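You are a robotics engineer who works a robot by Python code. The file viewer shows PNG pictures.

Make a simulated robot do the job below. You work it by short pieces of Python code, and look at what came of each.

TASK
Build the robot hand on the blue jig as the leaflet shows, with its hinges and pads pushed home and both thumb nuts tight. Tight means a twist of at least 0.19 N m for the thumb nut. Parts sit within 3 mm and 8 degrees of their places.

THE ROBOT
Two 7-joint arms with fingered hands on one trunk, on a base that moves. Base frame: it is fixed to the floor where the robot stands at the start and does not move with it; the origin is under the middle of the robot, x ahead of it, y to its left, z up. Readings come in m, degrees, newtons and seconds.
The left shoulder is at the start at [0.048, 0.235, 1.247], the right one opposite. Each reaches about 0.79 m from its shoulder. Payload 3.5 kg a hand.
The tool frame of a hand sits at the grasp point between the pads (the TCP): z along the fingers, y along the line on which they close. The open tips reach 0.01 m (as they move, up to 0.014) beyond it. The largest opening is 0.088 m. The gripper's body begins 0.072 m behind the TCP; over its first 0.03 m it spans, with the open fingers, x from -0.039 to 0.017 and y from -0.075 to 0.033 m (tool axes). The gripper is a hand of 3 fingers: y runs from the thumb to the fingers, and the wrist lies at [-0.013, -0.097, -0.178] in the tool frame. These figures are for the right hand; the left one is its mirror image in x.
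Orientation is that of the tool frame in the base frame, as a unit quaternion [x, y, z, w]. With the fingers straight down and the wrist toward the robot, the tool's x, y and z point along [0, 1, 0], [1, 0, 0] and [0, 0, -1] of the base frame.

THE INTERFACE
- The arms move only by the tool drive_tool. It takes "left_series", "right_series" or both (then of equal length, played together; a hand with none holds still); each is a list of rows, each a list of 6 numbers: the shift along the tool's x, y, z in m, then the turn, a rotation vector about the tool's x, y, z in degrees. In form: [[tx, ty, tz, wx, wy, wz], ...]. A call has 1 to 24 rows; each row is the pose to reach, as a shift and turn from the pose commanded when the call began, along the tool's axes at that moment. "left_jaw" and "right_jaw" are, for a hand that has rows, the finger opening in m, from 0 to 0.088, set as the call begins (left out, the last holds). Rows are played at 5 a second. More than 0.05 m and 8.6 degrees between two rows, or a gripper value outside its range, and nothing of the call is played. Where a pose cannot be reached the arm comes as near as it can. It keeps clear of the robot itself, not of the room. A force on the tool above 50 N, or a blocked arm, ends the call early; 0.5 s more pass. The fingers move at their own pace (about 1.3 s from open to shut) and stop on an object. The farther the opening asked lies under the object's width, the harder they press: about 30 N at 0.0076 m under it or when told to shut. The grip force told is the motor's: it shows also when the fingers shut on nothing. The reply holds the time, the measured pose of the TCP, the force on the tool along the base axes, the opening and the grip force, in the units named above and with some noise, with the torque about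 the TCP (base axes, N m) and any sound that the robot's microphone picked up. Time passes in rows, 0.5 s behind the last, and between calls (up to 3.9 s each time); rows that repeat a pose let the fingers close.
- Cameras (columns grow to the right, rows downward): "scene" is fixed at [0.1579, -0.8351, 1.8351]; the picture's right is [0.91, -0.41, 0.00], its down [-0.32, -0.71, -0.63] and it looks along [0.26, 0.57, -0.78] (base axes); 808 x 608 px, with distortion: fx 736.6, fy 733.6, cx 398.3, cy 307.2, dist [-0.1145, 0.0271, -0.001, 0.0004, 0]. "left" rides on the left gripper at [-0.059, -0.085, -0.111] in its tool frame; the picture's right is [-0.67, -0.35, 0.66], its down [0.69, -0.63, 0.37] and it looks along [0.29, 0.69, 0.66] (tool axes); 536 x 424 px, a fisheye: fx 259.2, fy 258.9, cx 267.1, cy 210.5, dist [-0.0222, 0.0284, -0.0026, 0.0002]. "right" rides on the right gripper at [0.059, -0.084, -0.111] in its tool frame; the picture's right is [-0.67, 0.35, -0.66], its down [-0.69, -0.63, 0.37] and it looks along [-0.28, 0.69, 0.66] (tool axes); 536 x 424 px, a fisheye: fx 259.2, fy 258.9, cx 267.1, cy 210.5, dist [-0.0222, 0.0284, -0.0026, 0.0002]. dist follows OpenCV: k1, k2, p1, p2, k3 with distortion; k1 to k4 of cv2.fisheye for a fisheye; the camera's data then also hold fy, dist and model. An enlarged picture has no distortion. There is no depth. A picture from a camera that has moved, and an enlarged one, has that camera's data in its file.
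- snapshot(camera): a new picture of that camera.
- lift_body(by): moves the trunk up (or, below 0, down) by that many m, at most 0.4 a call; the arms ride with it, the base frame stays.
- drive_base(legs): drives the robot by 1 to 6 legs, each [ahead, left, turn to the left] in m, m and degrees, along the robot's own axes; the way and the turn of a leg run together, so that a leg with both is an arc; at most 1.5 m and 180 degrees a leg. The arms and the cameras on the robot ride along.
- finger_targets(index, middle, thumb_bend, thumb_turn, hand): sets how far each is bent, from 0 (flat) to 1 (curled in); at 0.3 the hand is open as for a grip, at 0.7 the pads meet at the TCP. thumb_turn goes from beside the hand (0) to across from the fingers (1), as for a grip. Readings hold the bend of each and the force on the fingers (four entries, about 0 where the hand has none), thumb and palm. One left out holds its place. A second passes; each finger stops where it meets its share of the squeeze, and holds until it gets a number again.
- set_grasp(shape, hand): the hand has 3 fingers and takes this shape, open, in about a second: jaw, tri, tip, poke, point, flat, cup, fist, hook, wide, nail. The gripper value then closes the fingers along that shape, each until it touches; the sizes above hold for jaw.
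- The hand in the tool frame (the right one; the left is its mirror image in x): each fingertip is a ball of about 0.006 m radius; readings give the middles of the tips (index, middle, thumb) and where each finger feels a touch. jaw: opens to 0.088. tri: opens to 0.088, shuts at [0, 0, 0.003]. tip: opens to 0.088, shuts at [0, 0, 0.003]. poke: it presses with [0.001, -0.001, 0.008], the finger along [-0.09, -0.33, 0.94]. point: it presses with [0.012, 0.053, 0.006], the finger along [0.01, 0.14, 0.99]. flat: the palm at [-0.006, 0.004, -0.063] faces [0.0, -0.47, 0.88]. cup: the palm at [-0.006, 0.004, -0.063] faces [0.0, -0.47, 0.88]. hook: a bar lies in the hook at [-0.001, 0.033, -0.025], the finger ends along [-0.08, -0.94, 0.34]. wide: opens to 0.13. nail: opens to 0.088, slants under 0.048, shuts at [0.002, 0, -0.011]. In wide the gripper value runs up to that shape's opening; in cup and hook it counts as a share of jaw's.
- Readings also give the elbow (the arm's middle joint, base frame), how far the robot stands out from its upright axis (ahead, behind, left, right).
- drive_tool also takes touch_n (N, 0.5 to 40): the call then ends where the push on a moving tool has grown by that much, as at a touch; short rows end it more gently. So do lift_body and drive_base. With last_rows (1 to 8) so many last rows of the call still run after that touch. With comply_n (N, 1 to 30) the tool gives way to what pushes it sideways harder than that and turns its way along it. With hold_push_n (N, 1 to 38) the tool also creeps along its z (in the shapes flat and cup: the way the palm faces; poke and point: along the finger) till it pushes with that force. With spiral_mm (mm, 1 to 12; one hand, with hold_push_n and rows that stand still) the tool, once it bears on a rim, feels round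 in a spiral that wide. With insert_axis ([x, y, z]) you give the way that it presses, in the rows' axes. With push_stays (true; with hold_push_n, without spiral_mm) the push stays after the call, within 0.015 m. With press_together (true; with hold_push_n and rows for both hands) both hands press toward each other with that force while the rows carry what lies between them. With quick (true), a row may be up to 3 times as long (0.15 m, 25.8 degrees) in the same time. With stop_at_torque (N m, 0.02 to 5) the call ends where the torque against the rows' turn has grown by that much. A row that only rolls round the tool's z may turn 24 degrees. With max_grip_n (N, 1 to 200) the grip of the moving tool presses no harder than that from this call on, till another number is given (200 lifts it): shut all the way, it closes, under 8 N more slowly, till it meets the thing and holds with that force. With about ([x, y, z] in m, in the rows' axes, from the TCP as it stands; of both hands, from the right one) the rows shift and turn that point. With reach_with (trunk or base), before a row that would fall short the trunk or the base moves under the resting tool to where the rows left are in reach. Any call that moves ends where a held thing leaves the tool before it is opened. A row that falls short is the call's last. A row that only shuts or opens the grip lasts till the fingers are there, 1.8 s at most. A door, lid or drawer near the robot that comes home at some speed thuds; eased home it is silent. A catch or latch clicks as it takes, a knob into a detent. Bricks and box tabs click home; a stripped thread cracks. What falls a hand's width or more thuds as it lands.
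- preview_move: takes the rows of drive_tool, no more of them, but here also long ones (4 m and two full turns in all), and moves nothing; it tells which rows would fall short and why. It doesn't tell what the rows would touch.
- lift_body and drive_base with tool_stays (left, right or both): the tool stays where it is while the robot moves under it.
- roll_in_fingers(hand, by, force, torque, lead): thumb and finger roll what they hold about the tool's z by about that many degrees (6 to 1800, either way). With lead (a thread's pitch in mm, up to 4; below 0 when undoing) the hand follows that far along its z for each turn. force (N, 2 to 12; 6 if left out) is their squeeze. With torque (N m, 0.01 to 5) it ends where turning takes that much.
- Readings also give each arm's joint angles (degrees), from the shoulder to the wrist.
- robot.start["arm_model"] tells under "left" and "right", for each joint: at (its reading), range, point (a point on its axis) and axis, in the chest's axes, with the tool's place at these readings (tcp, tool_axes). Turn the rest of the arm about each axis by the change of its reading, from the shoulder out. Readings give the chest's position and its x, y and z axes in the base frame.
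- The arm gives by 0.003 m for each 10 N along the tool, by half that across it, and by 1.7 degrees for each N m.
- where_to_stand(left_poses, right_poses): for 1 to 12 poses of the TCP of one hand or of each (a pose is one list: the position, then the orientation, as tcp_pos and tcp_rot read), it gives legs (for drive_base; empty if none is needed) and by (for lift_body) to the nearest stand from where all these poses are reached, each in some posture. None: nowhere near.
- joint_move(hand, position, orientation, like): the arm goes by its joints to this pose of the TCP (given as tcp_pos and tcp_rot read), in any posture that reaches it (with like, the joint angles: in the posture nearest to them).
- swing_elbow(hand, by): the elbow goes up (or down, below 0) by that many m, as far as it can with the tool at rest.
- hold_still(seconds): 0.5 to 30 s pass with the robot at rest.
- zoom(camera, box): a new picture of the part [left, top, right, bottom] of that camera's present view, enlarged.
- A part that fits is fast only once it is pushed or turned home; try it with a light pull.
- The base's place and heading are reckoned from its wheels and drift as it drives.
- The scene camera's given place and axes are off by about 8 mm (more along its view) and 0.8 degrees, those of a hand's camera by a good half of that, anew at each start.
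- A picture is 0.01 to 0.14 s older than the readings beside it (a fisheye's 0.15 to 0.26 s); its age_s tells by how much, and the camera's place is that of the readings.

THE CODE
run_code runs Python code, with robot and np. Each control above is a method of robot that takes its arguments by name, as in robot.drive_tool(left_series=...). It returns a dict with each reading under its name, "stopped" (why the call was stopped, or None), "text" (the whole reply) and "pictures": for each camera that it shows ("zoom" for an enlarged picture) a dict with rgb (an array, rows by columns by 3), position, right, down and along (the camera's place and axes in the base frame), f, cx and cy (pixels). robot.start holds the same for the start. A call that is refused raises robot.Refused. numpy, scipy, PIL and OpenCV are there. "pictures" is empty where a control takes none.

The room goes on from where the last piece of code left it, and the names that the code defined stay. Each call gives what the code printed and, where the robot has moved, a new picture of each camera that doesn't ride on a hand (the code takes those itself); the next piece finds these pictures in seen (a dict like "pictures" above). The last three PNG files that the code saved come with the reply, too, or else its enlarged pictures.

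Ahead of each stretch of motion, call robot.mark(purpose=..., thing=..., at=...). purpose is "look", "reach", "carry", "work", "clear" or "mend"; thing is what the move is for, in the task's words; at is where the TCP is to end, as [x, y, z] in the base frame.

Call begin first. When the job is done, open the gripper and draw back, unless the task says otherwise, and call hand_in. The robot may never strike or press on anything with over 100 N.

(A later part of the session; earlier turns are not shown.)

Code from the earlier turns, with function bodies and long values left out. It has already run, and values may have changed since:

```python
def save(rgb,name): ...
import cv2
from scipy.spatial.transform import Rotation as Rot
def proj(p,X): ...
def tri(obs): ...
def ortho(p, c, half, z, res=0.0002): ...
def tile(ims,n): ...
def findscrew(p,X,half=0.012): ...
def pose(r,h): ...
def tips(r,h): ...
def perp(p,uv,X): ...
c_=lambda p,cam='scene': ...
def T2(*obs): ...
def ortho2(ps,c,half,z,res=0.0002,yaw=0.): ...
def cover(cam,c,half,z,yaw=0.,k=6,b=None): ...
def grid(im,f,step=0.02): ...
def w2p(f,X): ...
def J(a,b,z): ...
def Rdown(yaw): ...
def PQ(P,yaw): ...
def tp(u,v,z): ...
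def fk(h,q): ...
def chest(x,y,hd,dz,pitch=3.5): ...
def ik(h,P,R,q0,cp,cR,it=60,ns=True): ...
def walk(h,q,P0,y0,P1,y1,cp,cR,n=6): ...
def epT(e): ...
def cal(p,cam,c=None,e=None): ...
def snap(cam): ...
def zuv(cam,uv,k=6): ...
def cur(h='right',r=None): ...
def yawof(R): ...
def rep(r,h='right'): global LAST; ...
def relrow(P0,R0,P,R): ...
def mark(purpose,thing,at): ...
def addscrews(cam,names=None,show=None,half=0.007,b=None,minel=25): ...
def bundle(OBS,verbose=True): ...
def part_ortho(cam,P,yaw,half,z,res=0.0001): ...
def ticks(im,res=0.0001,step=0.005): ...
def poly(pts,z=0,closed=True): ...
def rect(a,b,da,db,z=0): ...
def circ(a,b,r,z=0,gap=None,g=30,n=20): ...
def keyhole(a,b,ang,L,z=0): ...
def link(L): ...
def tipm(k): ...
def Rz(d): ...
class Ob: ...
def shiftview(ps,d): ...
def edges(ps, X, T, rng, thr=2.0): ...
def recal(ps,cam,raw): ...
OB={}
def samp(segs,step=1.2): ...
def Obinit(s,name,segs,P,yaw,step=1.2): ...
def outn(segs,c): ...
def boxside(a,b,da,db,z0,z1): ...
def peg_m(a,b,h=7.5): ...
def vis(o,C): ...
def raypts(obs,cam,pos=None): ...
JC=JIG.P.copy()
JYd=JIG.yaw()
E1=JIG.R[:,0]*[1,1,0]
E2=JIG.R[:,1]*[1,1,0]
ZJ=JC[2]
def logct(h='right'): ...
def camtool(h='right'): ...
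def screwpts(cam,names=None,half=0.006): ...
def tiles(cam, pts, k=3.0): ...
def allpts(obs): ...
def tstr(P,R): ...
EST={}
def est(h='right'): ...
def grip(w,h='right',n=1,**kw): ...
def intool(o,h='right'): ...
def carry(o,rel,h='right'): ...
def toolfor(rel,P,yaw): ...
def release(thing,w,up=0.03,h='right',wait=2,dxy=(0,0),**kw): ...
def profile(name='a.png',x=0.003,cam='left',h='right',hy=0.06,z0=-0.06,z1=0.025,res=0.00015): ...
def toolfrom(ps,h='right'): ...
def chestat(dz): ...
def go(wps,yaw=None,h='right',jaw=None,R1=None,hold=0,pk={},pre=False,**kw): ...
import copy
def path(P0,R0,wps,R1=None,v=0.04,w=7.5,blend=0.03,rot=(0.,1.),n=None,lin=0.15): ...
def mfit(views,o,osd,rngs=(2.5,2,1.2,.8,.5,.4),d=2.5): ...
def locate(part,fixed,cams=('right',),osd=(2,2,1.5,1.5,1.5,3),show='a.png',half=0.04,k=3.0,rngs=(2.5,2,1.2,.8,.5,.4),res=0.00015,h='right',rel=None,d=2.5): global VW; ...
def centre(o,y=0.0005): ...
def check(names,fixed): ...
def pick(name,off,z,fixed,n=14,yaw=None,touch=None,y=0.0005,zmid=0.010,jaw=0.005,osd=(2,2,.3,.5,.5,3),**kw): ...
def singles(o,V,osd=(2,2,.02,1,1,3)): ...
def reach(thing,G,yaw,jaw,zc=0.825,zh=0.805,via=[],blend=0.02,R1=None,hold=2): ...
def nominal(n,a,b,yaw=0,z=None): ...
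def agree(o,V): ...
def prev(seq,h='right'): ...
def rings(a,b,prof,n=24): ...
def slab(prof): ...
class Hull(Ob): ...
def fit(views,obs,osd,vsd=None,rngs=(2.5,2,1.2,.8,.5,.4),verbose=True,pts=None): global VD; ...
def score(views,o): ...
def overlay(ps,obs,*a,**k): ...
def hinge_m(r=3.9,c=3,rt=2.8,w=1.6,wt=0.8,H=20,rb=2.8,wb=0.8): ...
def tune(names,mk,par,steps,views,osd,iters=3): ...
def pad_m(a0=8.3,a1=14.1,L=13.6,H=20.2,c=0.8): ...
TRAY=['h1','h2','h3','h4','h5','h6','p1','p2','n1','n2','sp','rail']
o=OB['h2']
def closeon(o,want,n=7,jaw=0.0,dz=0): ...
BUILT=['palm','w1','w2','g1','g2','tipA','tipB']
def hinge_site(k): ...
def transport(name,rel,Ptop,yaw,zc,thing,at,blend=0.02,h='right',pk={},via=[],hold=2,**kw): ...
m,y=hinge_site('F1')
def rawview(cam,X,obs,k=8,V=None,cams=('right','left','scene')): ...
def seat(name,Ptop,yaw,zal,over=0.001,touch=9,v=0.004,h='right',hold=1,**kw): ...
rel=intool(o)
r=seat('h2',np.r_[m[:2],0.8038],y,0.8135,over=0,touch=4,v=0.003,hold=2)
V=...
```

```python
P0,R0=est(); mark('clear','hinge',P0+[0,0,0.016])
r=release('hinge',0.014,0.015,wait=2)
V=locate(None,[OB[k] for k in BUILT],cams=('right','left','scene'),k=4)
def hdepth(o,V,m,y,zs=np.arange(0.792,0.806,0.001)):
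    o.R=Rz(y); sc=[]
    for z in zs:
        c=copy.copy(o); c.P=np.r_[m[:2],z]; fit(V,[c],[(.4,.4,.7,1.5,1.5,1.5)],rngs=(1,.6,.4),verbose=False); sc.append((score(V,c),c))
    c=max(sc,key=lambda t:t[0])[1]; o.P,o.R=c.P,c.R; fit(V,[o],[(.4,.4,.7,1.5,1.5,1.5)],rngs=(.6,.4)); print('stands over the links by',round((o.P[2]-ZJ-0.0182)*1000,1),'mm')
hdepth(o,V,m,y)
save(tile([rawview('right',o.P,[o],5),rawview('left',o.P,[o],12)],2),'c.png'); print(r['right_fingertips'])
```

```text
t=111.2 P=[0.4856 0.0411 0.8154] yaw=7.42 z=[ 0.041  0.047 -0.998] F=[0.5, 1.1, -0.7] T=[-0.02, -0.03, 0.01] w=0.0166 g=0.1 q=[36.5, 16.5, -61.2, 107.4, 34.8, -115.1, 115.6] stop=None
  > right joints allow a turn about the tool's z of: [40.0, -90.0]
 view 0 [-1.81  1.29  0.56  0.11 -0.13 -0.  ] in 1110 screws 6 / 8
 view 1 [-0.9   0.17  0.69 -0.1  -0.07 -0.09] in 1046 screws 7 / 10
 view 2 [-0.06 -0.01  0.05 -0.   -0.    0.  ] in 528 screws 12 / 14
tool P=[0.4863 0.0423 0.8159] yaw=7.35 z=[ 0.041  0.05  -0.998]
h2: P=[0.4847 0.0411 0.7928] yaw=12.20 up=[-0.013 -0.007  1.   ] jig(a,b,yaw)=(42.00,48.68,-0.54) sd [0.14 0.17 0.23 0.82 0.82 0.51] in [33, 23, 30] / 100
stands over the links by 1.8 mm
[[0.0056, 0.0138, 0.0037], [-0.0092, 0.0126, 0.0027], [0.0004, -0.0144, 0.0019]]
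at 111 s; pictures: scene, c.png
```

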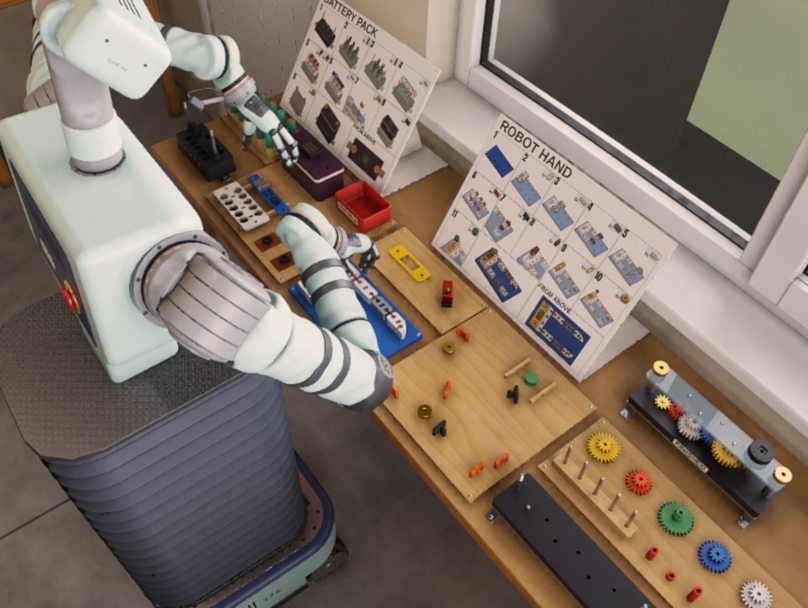

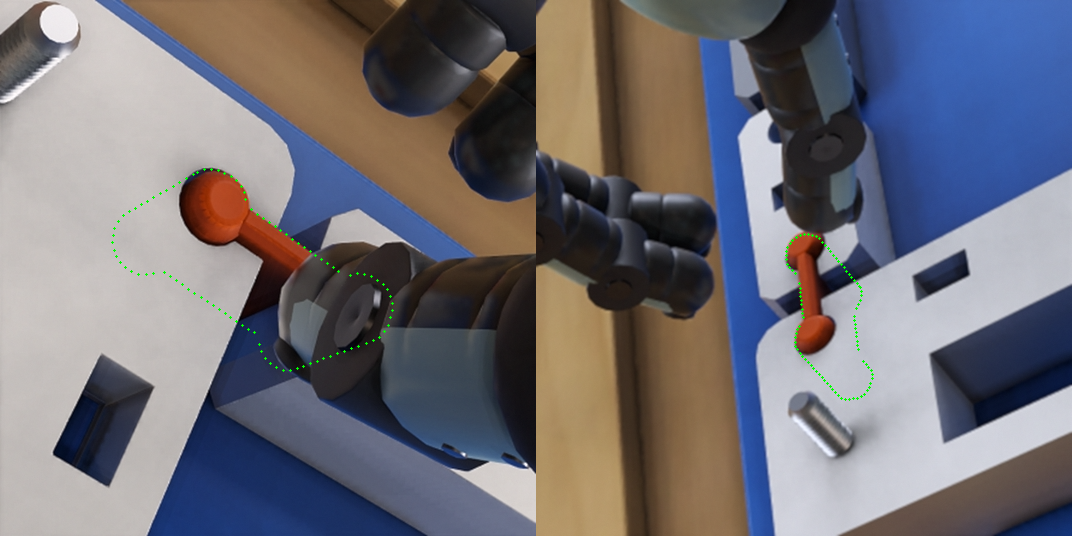

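```python
def pick_h(n,yaw=None,via=[],zc=0.822,want=(-2.5,-2.3,0),zg=0.7882):
    o=OB[n]; yw=o.yaw() if yaw is None else yaw; Rg=Rdown(yw); G=np.r_[(o.P-Rg@np.array(want)*0.001)[:2],zg]
    r=reach('hinge',G,yw,0.020,zc=zc,zh=zg+0.001,via=via,blend=0.016)
    locate(None,[OB[k] for k in TRAY]); d=intool(o)[0]*1000; print('hinge in tool',d)
    c=copy.copy(o); fit(VW,[c],[(1,1,.3,2,2,2)],rngs=(1.5,1,.6,.4)); assert np.linalg.norm(c.P-o.P)<0.001 and abs(d[1])<7
    r=closeon(o,want,dz=float(est()[0][2]-zg))
    TRAY.remove(n); centre(o,-0.0027)
    locate(o,[OB[k] for k in TRAY],cams=('right','left'),osd=(1.5,1.5,.5,4,4,4),half=0.03,d=1.5,show='b.png'); rel=intool(o); print(rel[0]*1000); return rel
def hover_h(n,site,rel,zc=0.83,**kw):
    global m,y
    o=OB[n]; m,y=hinge_site(site); yy=y if abs((o.yaw()-y+180)%360-180)<135 else y+180
    r=transport(n,rel,np.r_[m[:2],0.816],y,zc,'hinge',np.r_[m[:2],0.802],hold=3,**kw); print(r['right_fingertips'],r['right_finger forces'])
    V=locate(o,[OB[k] for k in BUILT],cams=('right','left','scene'),rel=rel,osd=(1.5,1.5,1,4,4,4),half=0.03,d=1.5,res=0.00012,k=4); print(intool(o)[0]*1000); agree(o,V)
rel=pick_h('h1')
hover_h('h1','F2',rel)
```

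```text
t=113.6 P=[ 0.6148 -0.149   0.7888] yaw=17.50 z=[ 0.001 -0.006 -1.   ] F=[-0.1, 0.0, 0.1] T=[-0.02, 0.01, 0.0] w=0.0208 g=0.1 q=[37.1, 51.6, -55.5, 103.3, 41.9, -68.4, 79.2] stop=None
  > right joints allow a turn about the tool's z of: [120.0, -40.0]
 view 0 [-1.83  0.16  0.36  0.04  0.   -0.08] in 402 screws 4 / 4
tool P=[ 0.6166 -0.1487  0.7892] yaw=17.51 z=[-0.    -0.006 -1.   ]
hinge in tool [-1.7825 -3.6675 -0.8408]
h1: P=[ 0.6137 -0.1515  0.7901] yaw=17.73 up=[ 0.003 -0.002  1.   ] jig(a,b,yaw)=(125.36,-167.52,4.99) sd [0.25 0.16 0.29 0.82 0.66 0.76] in [67] / 100
t=114.7 P=[ 0.6151 -0.1494  0.7892] yaw=17.50 z=[ 0.001 -0.006 -1.   ] F=[0.4, -0.4, 0.6] T=[0.05, 0.02, -0.01] w=0.0 g=5.7 q=[36.8, 51.5, -55.5, 103.6, 41.6, -68.6, 79.5] stop=None
  > right joints allow a turn about the tool's z of: [120.0, -40.0]
  tips [[0.0061, 0.0046, 0.0045], [-0.0088, 0.0047, 0.0044], [0.0001, -0.0105, 0.0037]] ff [1.5, 1.2, 0.0, 0.0, 2.1, 0.1] touch [[0.0058, 0.001, 0.004], [-0.011, 0.0005, 0.0042], [0.0003, -0.0039, 0.0032]]
 view 0 [-0.28  0.14  0.44  0.09 -0.01 -0.08] in 319 screws 4 / 4
 view 1 [-1.   -0.23  0.5   0.05  0.   -0.1 ] in 385 screws 8 / 10
tool P=[ 0.6146 -0.1485  0.7887] yaw=17.48 z=[-0.001 -0.005 -1.   ]
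h1: P=[ 0.6127 -0.1518  0.7903] yaw=16.81 up=[0.021 0.009 1.   ] jig(a,b,yaw)=(124.29,-167.60,4.08) sd [0.21 0.18 0.21 0.87 0.71 0.66] in [47, 43] / 91
[-2.5181 -2.7783 -1.5549]
F2 a,b 41.92 -9.07 yaw 0.32 len 22.18
t=117.4 P=[ 0.4966 -0.0138  0.8139] yaw=13.90 z=[ 0.016  0.    -1.   ] F=[-0.5, 0.1, 0.4] T=[0.01, 0.03, 0.01] w=0.0 g=4.9 q=[36.8, 28.8, -61.8, 114.8, 39.2, -108.3, 108.2] stop=None
  > right joints allow a turn about the tool's z of: [50.0, -80.0]
[[0.005, 0.004, 0.0047], [-0.01, 0.005, 0.0031], [0.0, -0.0088, 0.0035]] [3.9, 2.7, 0.1, 0.0, 5.8, 0.0]
 view 0 [-1.89  0.6   0.81  0.03 -0.11 -0.02] in 1214 screws 5 / 7
 view 1 [-1.24  0.11  0.26  0.   -0.01 -0.08] in 1093 screws 7 / 10
 view 2 [-0.04  0.01  0.03 -0.    0.   -0.  ] in 507 screws 12 / 13
tool P=[ 0.4962 -0.0119  0.8143] yaw=13.92 z=[ 0.017  0.003 -1.   ]
h1: P=[ 0.4938 -0.0147  0.8154] yaw=13.74 up=[ 0.053 -0.01   0.999] jig(a,b,yaw)=(38.59,-7.70,1.01) sd [0.11 0.12 0.13 0.58 0.46 0.46] in [56, 49, 44] / 102
[-2.1447 -2.9905 -1.1231]
per view da,db,score [[-0.01, 0.02, 54.64], [-0.08, -0.06, 38.38], [0.01, -0.0, 43.46]]
at 117 s; pictures: scene, b.png, a.png
```

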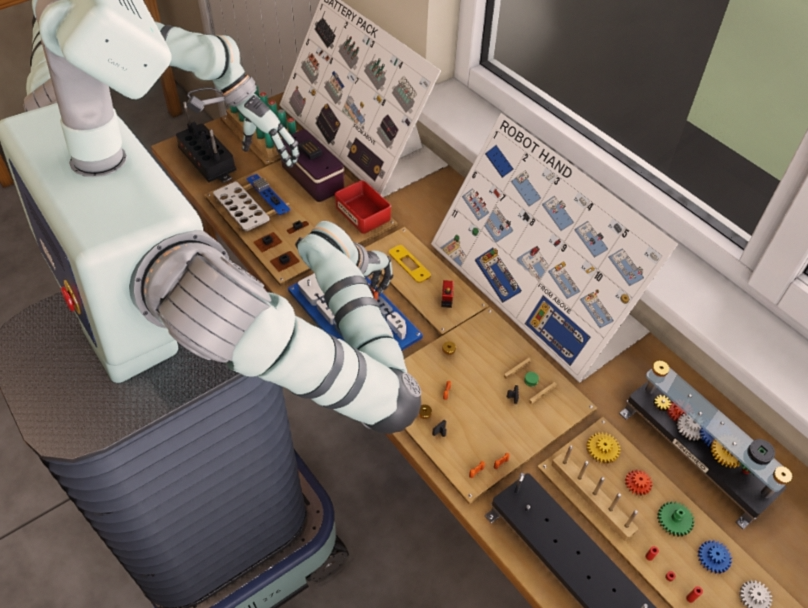

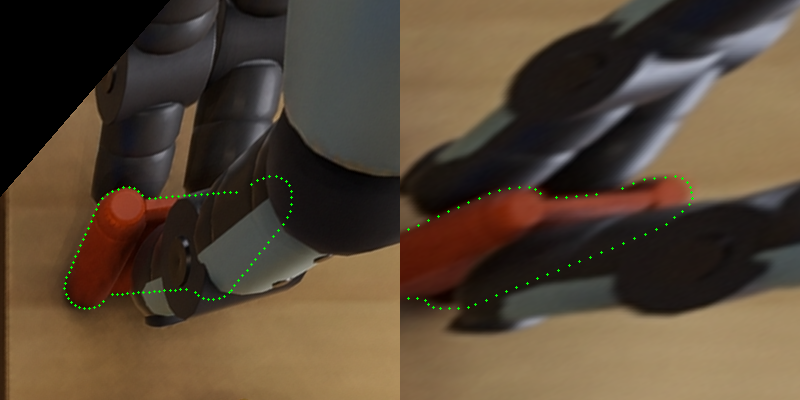

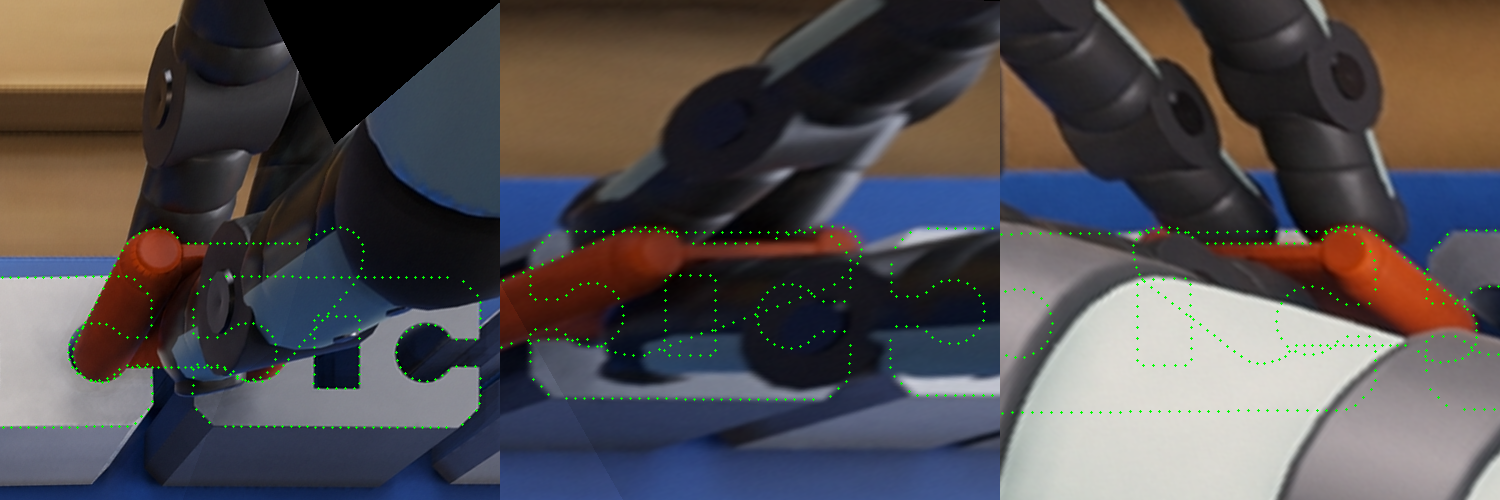

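```python
def insert_h(n,thing='hinge',ztop=0.8040):
    o=OB[n]; rel=intool(o)
    r=seat(n,np.r_[m[:2],ztop],y,0.8135,over=0,touch=4,v=0.0035,hold=1)
    V=locate(o,[OB[k] for k in BUILT],cams=('right','left','scene'),rel=rel,osd=(1.5,1.5,1.5,4,4,4),half=0.03,d=1,res=0.00012,k=4,show='c.png')
    assert o.P[2]<0.8075 and np.linalg.norm((o.w((0,0,-16))-m)[:2])<0.0015
    release(thing,0.020,0.014,wait=2)
    V=locate(None,[OB[k] for k in BUILT],cams=('right','left','scene'),k=4); hdepth(o,V,m,y)
insert_h('h1')
rel=pick_h('h3')
hover_h('h3','F3',rel)
```

```text
t=119.0 P=[ 0.5016 -0.014   0.8082] yaw=13.14 z=[ 0.073 -0.007 -0.997] F=[0.3, 0.1, 1.5] T=[0.0, 0.01, 0.01] w=0.0 g=6.3 q=[36.3, 28.5, -63.2, 113.7, 34.4, -107.7, 109.0] stop=stopped in row 5 (right hand): the force on the tool changed by as much as was asked; the commanded pose now lies on the row's line, as far along as the tool got
  > right joints allow a turn about the tool's z of: [50.0, -80.0]
  > stopped in row 5 (right hand): the force on the tool changed by as much as was asked; the commanded pose now lies on the row's line, as far along as the tool got
planned tool [ 0.4999 -0.0125  0.803 ] ff [4.7, 3.3, 0.0, 0.1, 7.6, 0.1] None
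 view 0 [-0.32 -0.88 -0.17  0.1  -0.08 -0.1 ] in 1055 screws 4 / 7
 view 1 [ 0.03  0.27  0.02 -0.11  0.08 -0.01] in 1050 screws 8 / 10
 view 2 [-0.05  0.02  0.02 -0.   -0.    0.  ] in 446 screws 12 / 14
tool P=[ 0.5024 -0.0137  0.809 ] yaw=13.12 z=[ 0.073 -0.007 -0.997]
h1: P=[ 0.5001 -0.0161  0.8107] yaw=13.63 up=[0.04  0.035 0.999] jig(a,b,yaw)=(44.39,-10.45,0.89) sd [0.11 0.12 0.13 0.61 0.43 0.44] in [62, 40, 60] / 100
Traceback (most recent call last):
  File "code72", line 9, in <module>
    insert_h('h1')
    ~~~~~~~~^^^^^^
  File "code72", line 6, in insert_h
    assert o.P[2]<0.8075 and np.linalg.norm((o.w((0,0,-16))-m)[:2])<0.0015
           ^^^^^^^^^^^^^^^^^^^^^^^^^^^^^^^^^^^^^^^^^^^^^^^^^^^^^^^^^^^^^^^
AssertionError
at 119 s; pictures: scene, c.png
```

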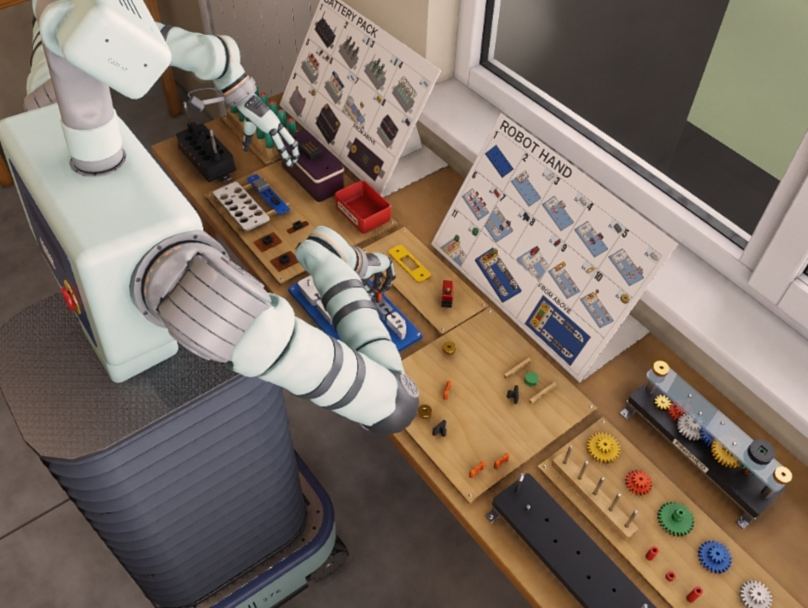

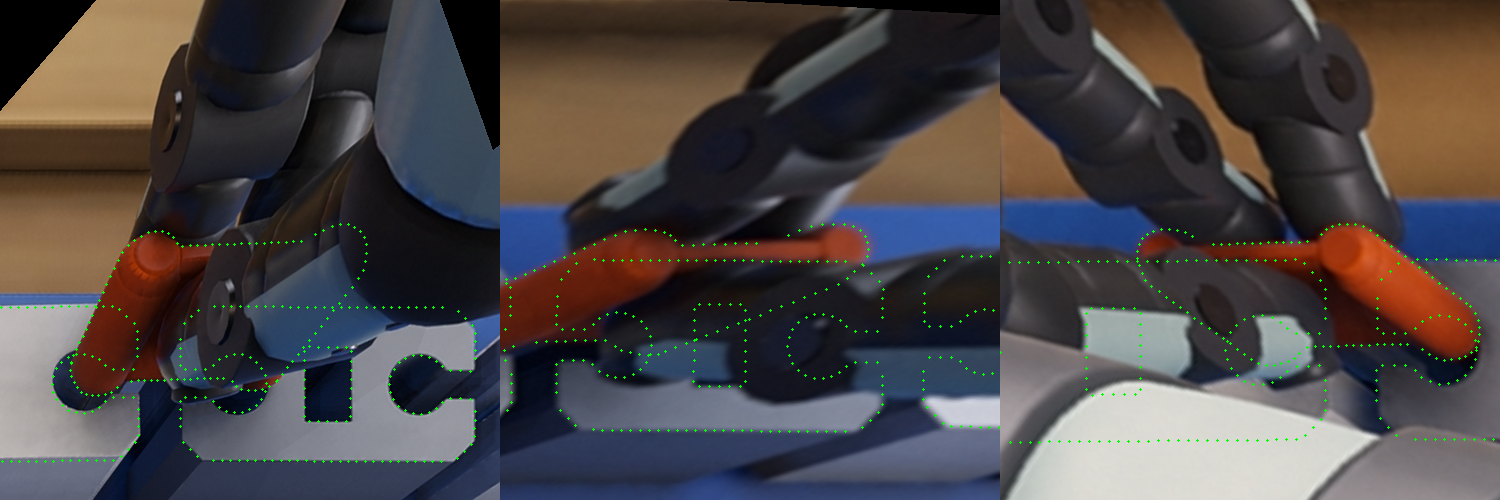

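```python
def align(n,Ptop,yaw,rows=2,hold=1,**kw):
    o=OB[n]; rel=intool(o); Pt,Rt=toolfor(rel,Ptop,yaw)
    r=go([Pt],R1=Rt,pk=dict(n=rows,lin=1),hold=hold,**kw); carry(o,rel); return rel
def measure(n,rel,**kw):
    o=OB[n]; V=locate(o,[OB[k] for k in BUILT],cams=('right','left','scene'),rel=rel,**dict(dict(osd=(1.5,1.5,1,4,4,4),half=0.03,d=1.2,res=0.00012,k=4),**kw)); agree(o,V)
    e=o.w((0,0,-20))-m; print('bottom off by a,b',round(e@E1*1000,2),round(e@E2*1000,2),'yaw',round(o.yaw()-y,2),'z',round(o.w((0,0,-20))[2],4)); return np.hypot(e@E1,e@E2)
mark('mend','hinge',np.r_[m[:2],0.802])
rel=align('h1',np.r_[m[:2],0.8125],y); measure('h1',rel)
```

```text
t=119.7 P=[ 0.4988 -0.0139  0.8104] yaw=12.69 z=[ 0.113  0.027 -0.993] F=[-0.4, -0.6, 0.4] T=[-0.03, 0.03, 0.0] w=0.0 g=7.0 q=[35.3, 28.9, -64.2, 115.1, 30.3, -106.4, 110.5] stop=None
  > right joints allow a turn about the tool's z of: [50.0, -90.0]
 view 0 [ 0.37  1.01  0.5  -0.42  0.55 -0.14] in 1065 screws 2 / 6
 view 1 [ 0.39  0.25 -0.16 -0.13  0.07 -0.02] in 1044 screws 8 / 9
 view 2 [-0.07  0.03 -0.03 -0.   -0.    0.  ] in 369 screws 13 / 15
tool P=[ 0.4995 -0.0131  0.8112] yaw=12.52 z=[ 0.102  0.021 -0.995]
h1: P=[ 0.4971 -0.0151  0.8128] yaw=11.53 up=[-0.013  0.045  0.999] jig(a,b,yaw)=(41.66,-8.82,-1.20) sd [0.12 0.16 0.16 0.75 0.5  0.47] in [41, 45, 51] / 102
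per view da,db,score [[-0.12, -0.1, 41.22], [-0.03, 0.02, 47.0], [0.09, 0.38, 60.44]]
bottom off by a,b -0.21 -0.68 yaw -1.52 z 0.7929
at 120 s; pictures: scene, a.png
```

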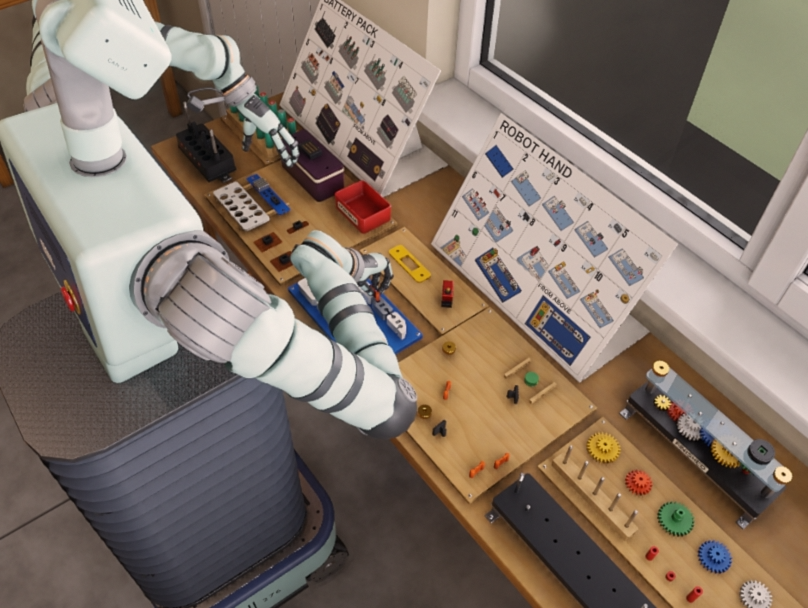

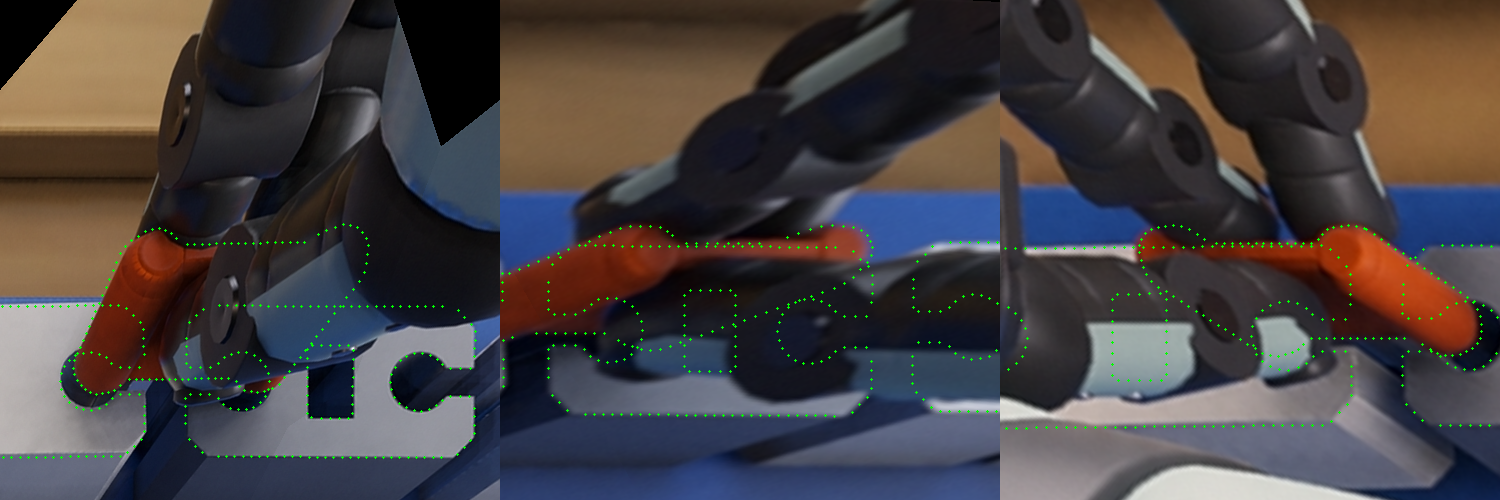

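```python
def sink(n,ztop=0.8042,touch=4,gain=0.7,depth=12):
    o=OB[n]; rel=intool(o); P,R=est(); e=(o.w((0,0,-depth))-m)*[1,1,0]*gain; dz=o.P[2]-ztop
    r=go([P-e-[0,0,0.0015],P-e-[0,0,dz]],pk=dict(v=0.0035,lin=1,blend=0.0005),touch_n=touch,hold=1); EST['right']=None; print(r['right_finger forces'])
    V=locate(o,[OB[k] for k in BUILT],cams=('right','left','scene'),rel=rel,osd=(1.5,1.5,1.5,4,4,4),half=0.03,d=1,res=0.00012,k=4,show='c.png')
    return o.P[2]<0.8075 and np.linalg.norm((o.w((0,0,-16))-m)[:2])<0.0015
def letgo(n,thing='hinge'):
    release(thing,0.020,0.014,wait=2)
    V=locate(None,[OB[k] for k in BUILT],cams=('right','left','scene'),k=4); hdepth(OB[n],V,m,y)
mark('carry','hinge',np.r_[m[:2],0.802])
ok=sink('h1'); assert ok
letgo('h1')
```

```text
t=120.6 P=[ 0.5006 -0.013   0.8027] yaw=12.60 z=[ 0.113  0.027 -0.993] F=[0.3, 0.5, -0.4] T=[0.01, 0.0, -0.01] w=0.0 g=7.4 q=[35.2, 28.9, -64.9, 113.8, 29.1, -104.7, 110.4] stop=None
  > right joints allow a turn about the tool's z of: [50.0, -230.0]
[4.8, 3.1, 0.0, 0.1, 7.1, 0.0]
 view 0 [-1.12 -0.17  2.25  0.09 -0.05 -0.06] in 1021 screws 4 / 8
 view 1 [-0.23  0.24 -0.09 -0.14  0.04 -0.02] in 1002 screws 7 / 10
 view 2 [-0.06  0.02 -0.03 -0.   -0.    0.  ] in 304 screws 13 / 14
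tool P=[ 0.5003 -0.0122  0.8054] yaw=12.57 z=[ 0.111  0.028 -0.993]
h1: P=[ 0.4984 -0.015   0.8057] yaw=12.57 up=[-0.007 -0.003  1.   ] jig(a,b,yaw)=(42.94,-8.95,-0.17) sd [0.13 0.14 0.2  0.82 0.62 0.57] in [31, 21, 41] / 101
t=122.7 P=[ 0.4994 -0.0132  0.8153] yaw=12.68 z=[ 0.113  0.03  -0.993] F=[0.2, -0.6, 1.2] T=[-0.02, -0.03, 0.02] w=0.0201 g=0.1 q=[35.1, 28.8, -63.2, 115.8, 31.0, -107.3, 109.9] stop=None
  > right joints allow a turn about the tool's z of: [50.0, -90.0]
 view 0 [-1.2   1.72 -2.06  0.01 -0.11 -0.06] in 1104 screws 3 / 7
 view 1 [-0.06  0.23 -0.1  -0.14  0.04 -0.02] in 1163 screws 9 / 10
 view 2 [-0.07  0.02 -0.03 -0.   -0.    0.  ] in 405 screws 13 / 15
tool P=[ 0.5005 -0.0127  0.815 ] yaw=12.58 z=[ 0.113  0.028 -0.993]
h1: P=[ 0.4979 -0.0154  0.7926] yaw=13.82 up=[-0.006  0.003  1.   ] jig(a,b,yaw)=(42.41,-9.33,1.09) sd [0.13 0.15 0.17 0.76 0.74 0.61] in [37, 31, 28] / 102
stands over the links by 1.6 mm
at 123 s; pictures: scene, c.png
```

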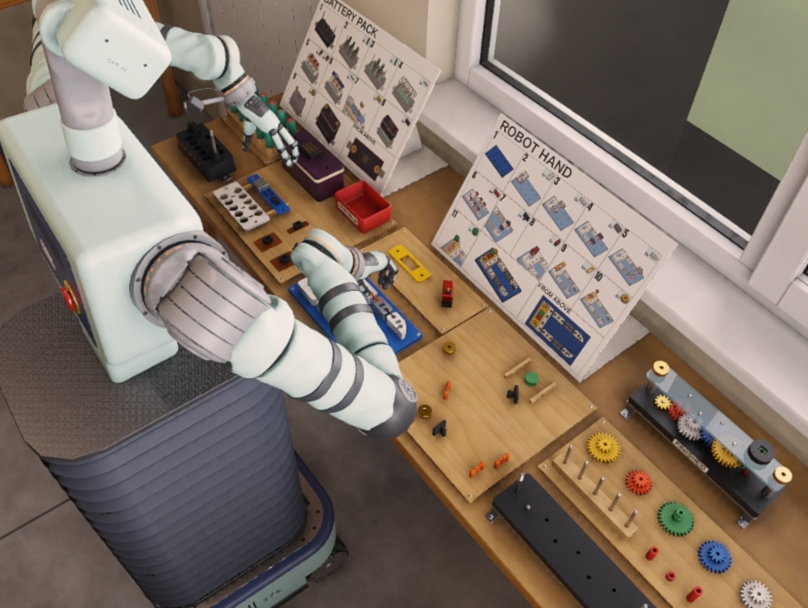

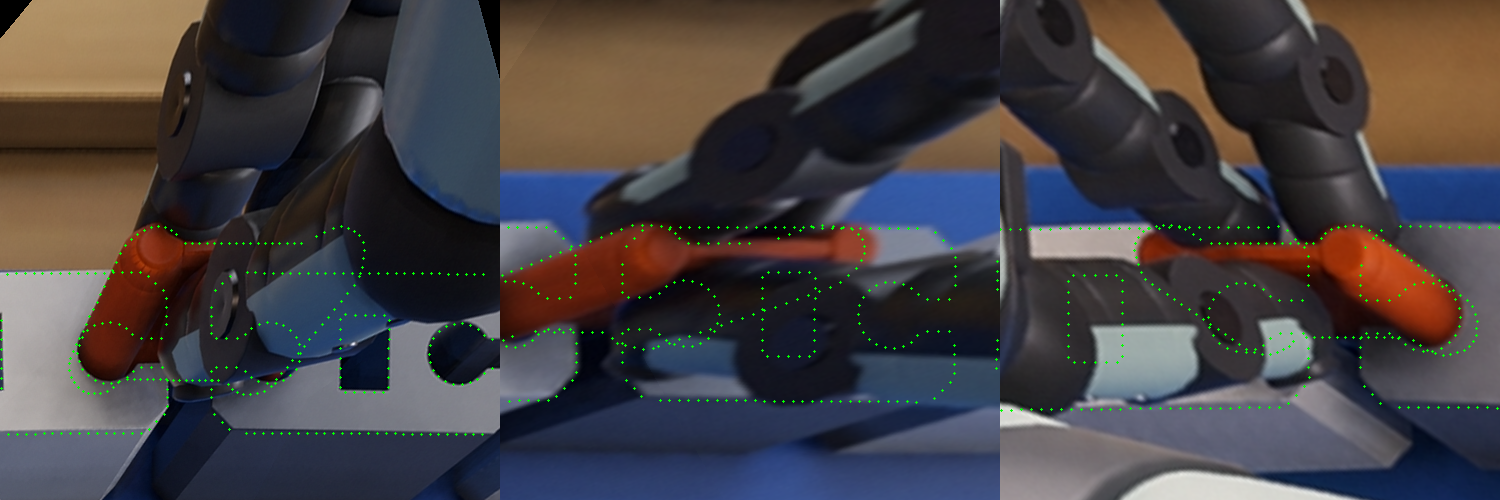

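```python
def pick_h(n,yaw=None,via=[],zc=0.822,want=(-2.5,-2.3,0),zg=0.7882):
    o=OB[n]; yw=o.yaw() if yaw is None else yaw; Rg=Rdown(yw); G=np.r_[(o.P-Rg@np.array(want)*0.001)[:2],zg]
    r=reach('hinge',G,yw,0.020,zc=zc,zh=zg+0.001,via=via,blend=0.016,hold=3)
    locate(None,[OB[k] for k in TRAY]); d=intool(o)[0]*1000; print('hinge in tool',d)
    c=copy.copy(o); fit(VW,[c],[(1,1,.3,2,2,2)],rngs=(1.5,1,.6,.4)); assert np.linalg.norm(c.P-o.P)<0.001 and abs(d[1])<7
    r=closeon(o,want,dz=float(est()[0][2]-zg))
    TRAY.remove(n); centre(o,-0.0027)
    locate(o,[OB[k] for k in TRAY],cams=('right','left'),osd=(1.5,1.5,.5,4,4,4),half=0.03,d=1.5,show='b.png'); rel=intool(o); print(rel[0]*1000); return rel
def hover_h(n,site,rel,zc=0.83,**kw):
    global m,y
    m,y=hinge_site(site)
    r=transport(n,rel,np.r_[m[:2],0.818],y,zc,'hinge',np.r_[m[:2],0.802],hold=3,**kw); print(r['right_fingertips'],r['right_finger forces'])
    measure(n,rel)
    rel=align(n,np.r_[m[:2],0.8130],y,hold=3); return measure(n,rel)
rel=pick_h('h3')
e=hover_h('h3','F3',rel)
```

```text
t=125.5 P=[ 0.5346 -0.2501  0.7908] yaw=-39.34 z=[ 0.001 -0.002 -1.   ] F=[0.2, -0.7, -0.3] T=[-0.03, 0.0, 0.0] w=0.0201 g=0.1 q=[10.6, 36.8, -30.1, 117.7, 41.2, -125.9, 132.5] stop=None
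  > right joints allow a turn about the tool's z of: [60.0, -90.0]
 view 0 [ 0.08  0.57  0.04 -0.01 -0.05 -0.03] in 654 screws 5 / 5
tool P=[ 0.5348 -0.2498  0.7916] yaw=-39.45 z=[ 0.001 -0.002 -1.   ]
hinge in tool [-0.3046 -2.0458  1.4094]
h3: P=[ 0.533  -0.2487  0.7901] yaw=-39.13 up=[-0.    -0.001  1.   ] jig(a,b,yaw)=(25.22,-244.59,-51.86) sd [0.14 0.25 0.28 0.77 0.61 0.71] in [74] / 101
t=126.6 P=[ 0.5363 -0.2469  0.7887] yaw=-39.34 z=[ 0.001 -0.002 -1.   ] F=[0.4, -1.1, 0.3] T=[0.03, 0.0, 0.02] w=0.0 g=5.3 q=[11.0, 36.6, -30.5, 116.9, 40.7, -125.2, 132.4] stop=None
  > right joints allow a turn about the tool's z of: [60.0, -90.0]
  tips [[0.0058, 0.0051, 0.0039], [-0.0087, 0.007, 0.0043], [-0.0003, -0.0091, 0.0024]] ff [1.6, 1.3, 0.0, 0.0, 2.3, 0.1] touch [[0.007, 0.0004, 0.0043], [-0.0108, 0.0013, 0.0037], [-0.0003, -0.0036, 0.0037]]
 view 0 [-0.05  1.05  0.92  0.01 -0.03 -0.04] in 611 screws 4 / 4
 view 1 [-0.04  0.26 -0.03 -0.14  0.02 -0.05] in 464 screws 9 / 11
tool P=[ 0.5366 -0.2478  0.7884] yaw=-39.43 z=[ 0.001 -0.002 -1.   ]
h3: P=[ 0.5337 -0.2489  0.7902] yaw=-31.72 up=[ 0.006 -0.     1.   ] jig(a,b,yaw)=(25.80,-244.95,-44.45) sd [0.16 0.28 0.21 0.75 0.66 0.5 ] in [47, 69] / 108
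[-2.7774 -1.5554 -1.8252]
F3 a,b 42.14 -57.11 yaw 1.86 len 21.92
t=129.3 P=[ 0.5088 -0.0587  0.8151] yaw=7.15 z=[ 0.008  0.003 -1.   ] F=[0.0, 0.0, 0.4] T=[0.02, -0.01, 0.02] w=0.0003 g=4.8 q=[30.0, 32.2, -54.3, 118.2, 38.7, -110.5, 107.7] stop=None
  > right joints allow a turn about the tool's z of: [50.0, -320.0]
[[0.0048, 0.0049, 0.0042], [-0.0097, 0.0079, 0.002], [-0.0005, -0.0074, 0.0028]] [3.1, 1.9, 0.0, 0.1, 4.8, 0.0]
 view 0 [-0.56  0.54  0.37  0.09  0.   -0.05] in 1113 screws 3 / 6
 view 1 [-0.21  0.06 -0.07 -0.12  0.04 -0.03] in 1207 screws 9 / 10
 view 2 [-0.03  0.01  0.02  0.    0.   -0.  ] in 478 screws 12 / 14
tool P=[ 0.5094 -0.059   0.8154] yaw=7.08 z=[ 0.008  0.004 -1.   ]
h3: P=[ 0.5082 -0.0617  0.8178] yaw=14.37 up=[ 0.042 -0.013  0.999] jig(a,b,yaw)=(42.20,-56.68,1.63) sd [0.12 0.15 0.14 0.8  0.48 0.43] in [40, 41, 64] / 101
per view da,db,score [[-0.03, 0.03, 38.47], [-0.19, 0.34, 47.36], [0.05, -0.03, 62.0]]
bottom off by a,b -0.7 0.86 yaw -0.23 z 0.7978
t=130.4 P=[ 0.5089 -0.059   0.8104] yaw=7.16 z=[ 0.046 -0.006 -0.999] F=[-0.2, 0.2, 0.6] T=[0.03, 0.01, 0.0] w=0.0001 g=4.8 q=[29.7, 31.9, -55.9, 117.7, 35.1, -109.8, 108.1] stop=None
  > right joints allow a turn about the tool's z of: [60.0, -80.0]
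 view 0 [-1.74  0.5   0.51  0.17 -0.08 -0.07] in 1142 screws 3 / 6
 view 1 [-0.19  0.22 -0.08 -0.13  0.04 -0.02] in 1171 screws 9 / 10
 view 2 [-0.06  0.01  0.03 -0.    0.   -0.  ] in 389 screws 13 / 15
tool P=[ 0.5092 -0.0584  0.8112] yaw=7.04 z=[ 0.045 -0.007 -0.999]
h3: P=[ 0.5081 -0.0613  0.813 ] yaw=13.48 up=[-0.003  0.004  1.   ] jig(a,b,yaw)=(42.21,-56.32,0.74) sd [0.11 0.12 0.12 0.65 0.43 0.47] in [51, 48, 61] / 101
per view da,db,score [[0.05, 0.05, 49.66], [-0.05, -0.15, 42.13], [-0.02, -0.05, 62.44]]
bottom off by a,b 0.13 0.7 yaw -1.11 z 0.793
at 130 s; pictures: scene, b.png, a.png
```

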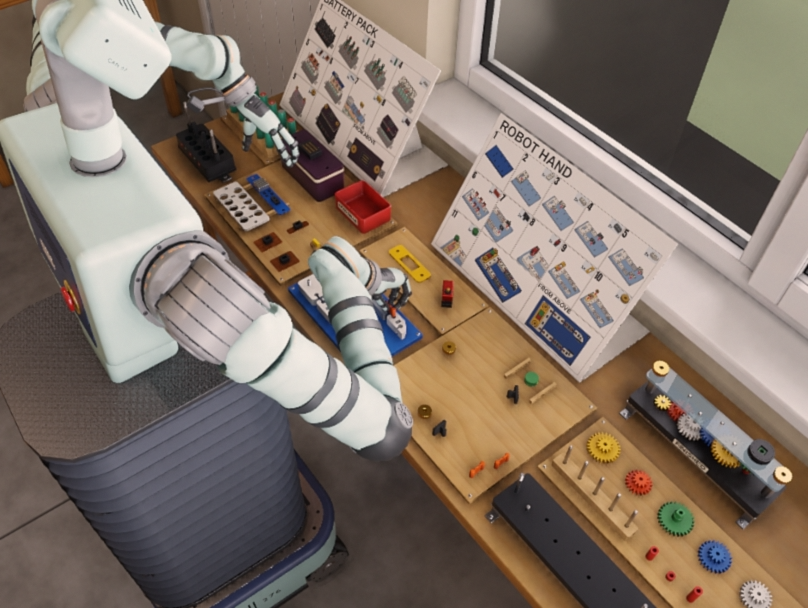

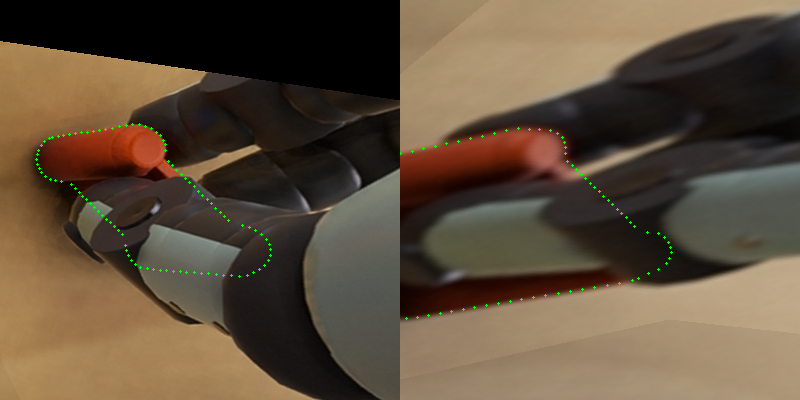

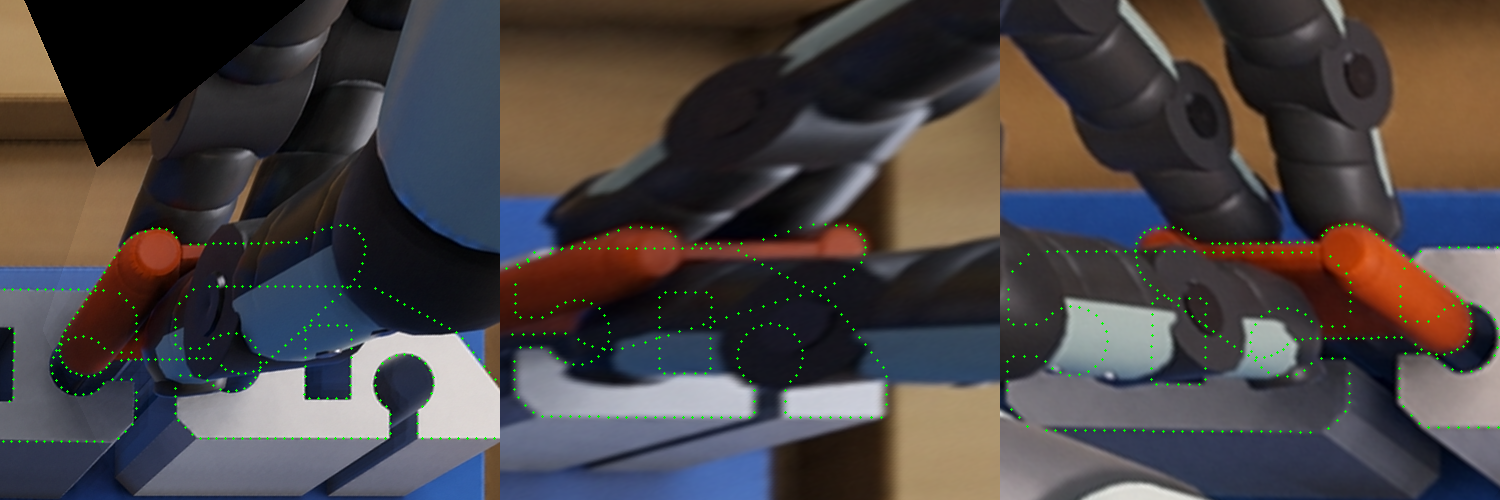

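```python
assert sink('h3'); letgo('h3')
rel=pick_h('h4',zc=0.818)
e=hover_h('h4','N1',rel,zc=0.826,via=[J(-25,-110,0.826)])
```

```text
t=131.6 P=[ 0.5089 -0.0591  0.8077] yaw=7.16 z=[ 0.046 -0.006 -0.999] F=[0.1, 0.1, 1.1] T=[0.01, 0.04, 0.0] w=0.001 g=5.6 q=[29.4, 31.9, -56.0, 117.5, 34.6, -109.2, 107.9] stop=stopped in row 4 (right hand): the force on the tool changed by as much as was asked; the commanded pose now lies on the row's line, as far along as the tool got
  > right joints allow a turn about the tool's z of: [60.0, -80.0]
  > stopped in row 4 (right hand): the force on the tool changed by as much as was asked; the commanded pose now lies on the row's line, as far along as the tool got
[4.0, 2.3, 0.1, 0.0, 5.5, 0.2]
 view 0 [-1.58  0.78  1.84  0.04  0.03 -0.07] in 1021 screws 3 / 7
 view 1 [ 0.48  0.31 -0.29 -0.14  0.07 -0.02] in 1116 screws 9 / 10
 view 2 [-0.05  0.03  0.02 -0.    0.   -0.  ] in 285 screws 13 / 15
tool P=[ 0.5096 -0.059   0.8083] yaw=7.03 z=[ 0.045 -0.006 -0.999]
h3: P=[ 0.5082 -0.0617  0.8107] yaw=14.05 up=[-0.006 -0.009  1.   ] jig(a,b,yaw)=(42.21,-56.72,1.32) sd [0.11 0.11 0.12 0.62 0.47 0.46] in [50, 39, 60] / 101
Traceback (most recent call last):
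  File "code76", line 2, in <module>
    assert sink('h3'); letgo('h3')
           ~~~~^^^^^^
AssertionError
at 132 s; pictures: scene, c.png
```

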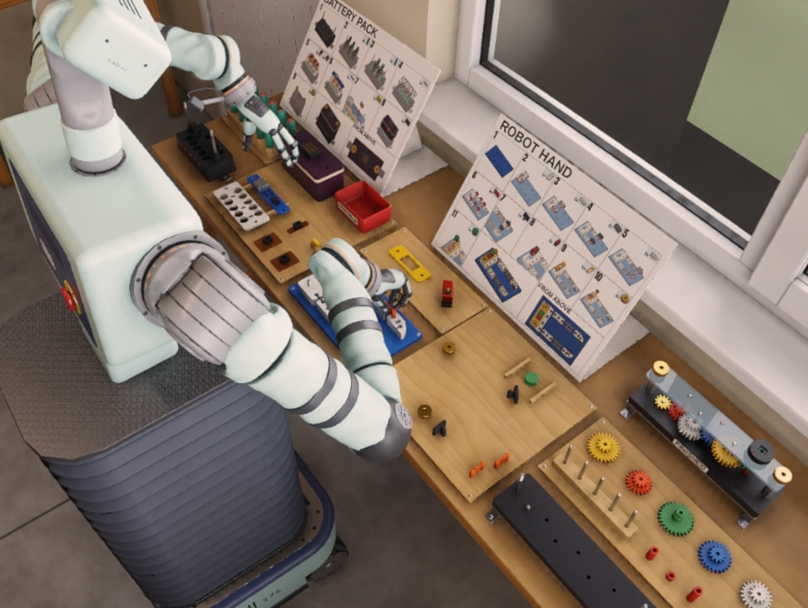

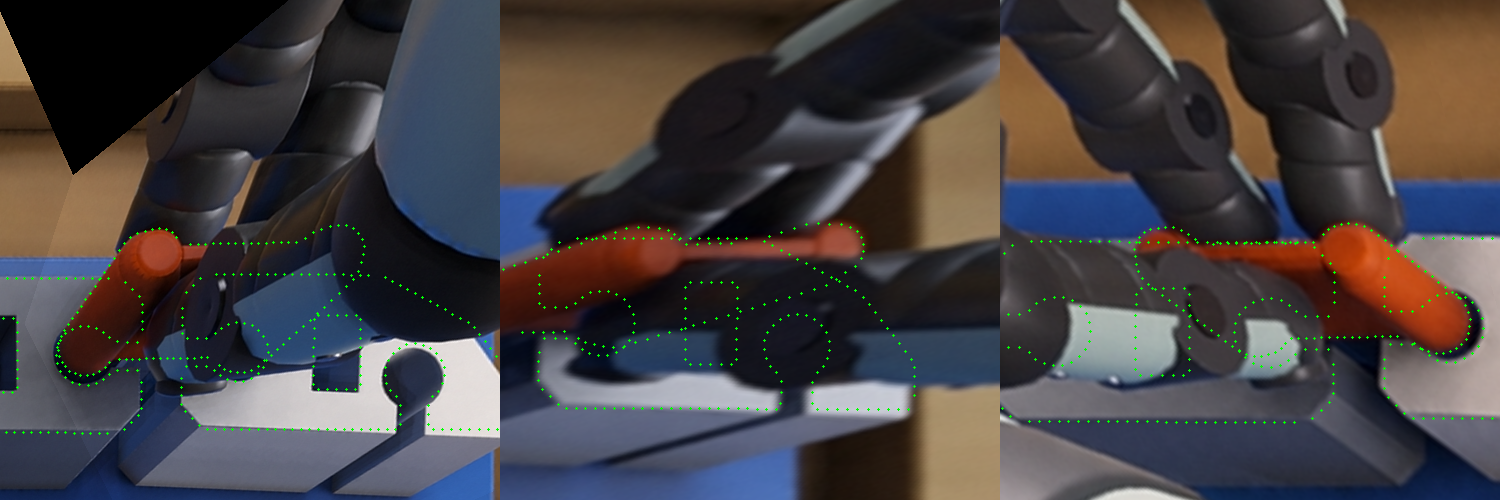

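```python
o=OB['h3']
cs=[copy.copy(OB[k]) for k in ['g2','tipA']]; fit(VW,cs,[(.5,.5,.1,.1,.1,2)]*2,rngs=(1,.7,.5,.4))
print([((o.w((0,b,-20))-JC)@np.c_[E1,E2]*1000).round(2) for b in (11,-11)], ((cs[0].w((0,-13,0))-JC)@np.c_[E1,E2]*1000).round(2), ((cs[1].w((0,14,0))-JC)@np.c_[E1,E2]*1000).round(2))
save(tile([rawview('right',o.w((0,8,-18)),[],10),rawview('left',o.w((0,0,-16)),[],14)],2),'a.png')
save(rawview('scene',o.w((0,0,-16)),[],14),'b.png')
```

```text
g2: P=[ 0.503  -0.0385  0.791 ] yaw=12.49 up=[0.001 0.003 1.   ] jig(a,b,yaw)=(42.28,-32.96,-0.25) sd [0.06 0.07 0.08 0.1  0.1  0.22] in [132, 127, 50] / 160
tipA: P=[ 0.5138 -0.0863  0.7909] yaw=10.17 up=[-0.003  0.007  1.   ] jig(a,b,yaw)=(42.30,-81.93,-2.57) sd [0.05 0.07 0.07 0.1  0.1  0.2 ] in [87, 55, 145] / 167
[array([ 42.12, -45.57]), array([ 42.62, -67.56])] [ 42.22 -45.96] [ 42.92 -67.95]
at 132 s; pictures: a.png, b.png
```

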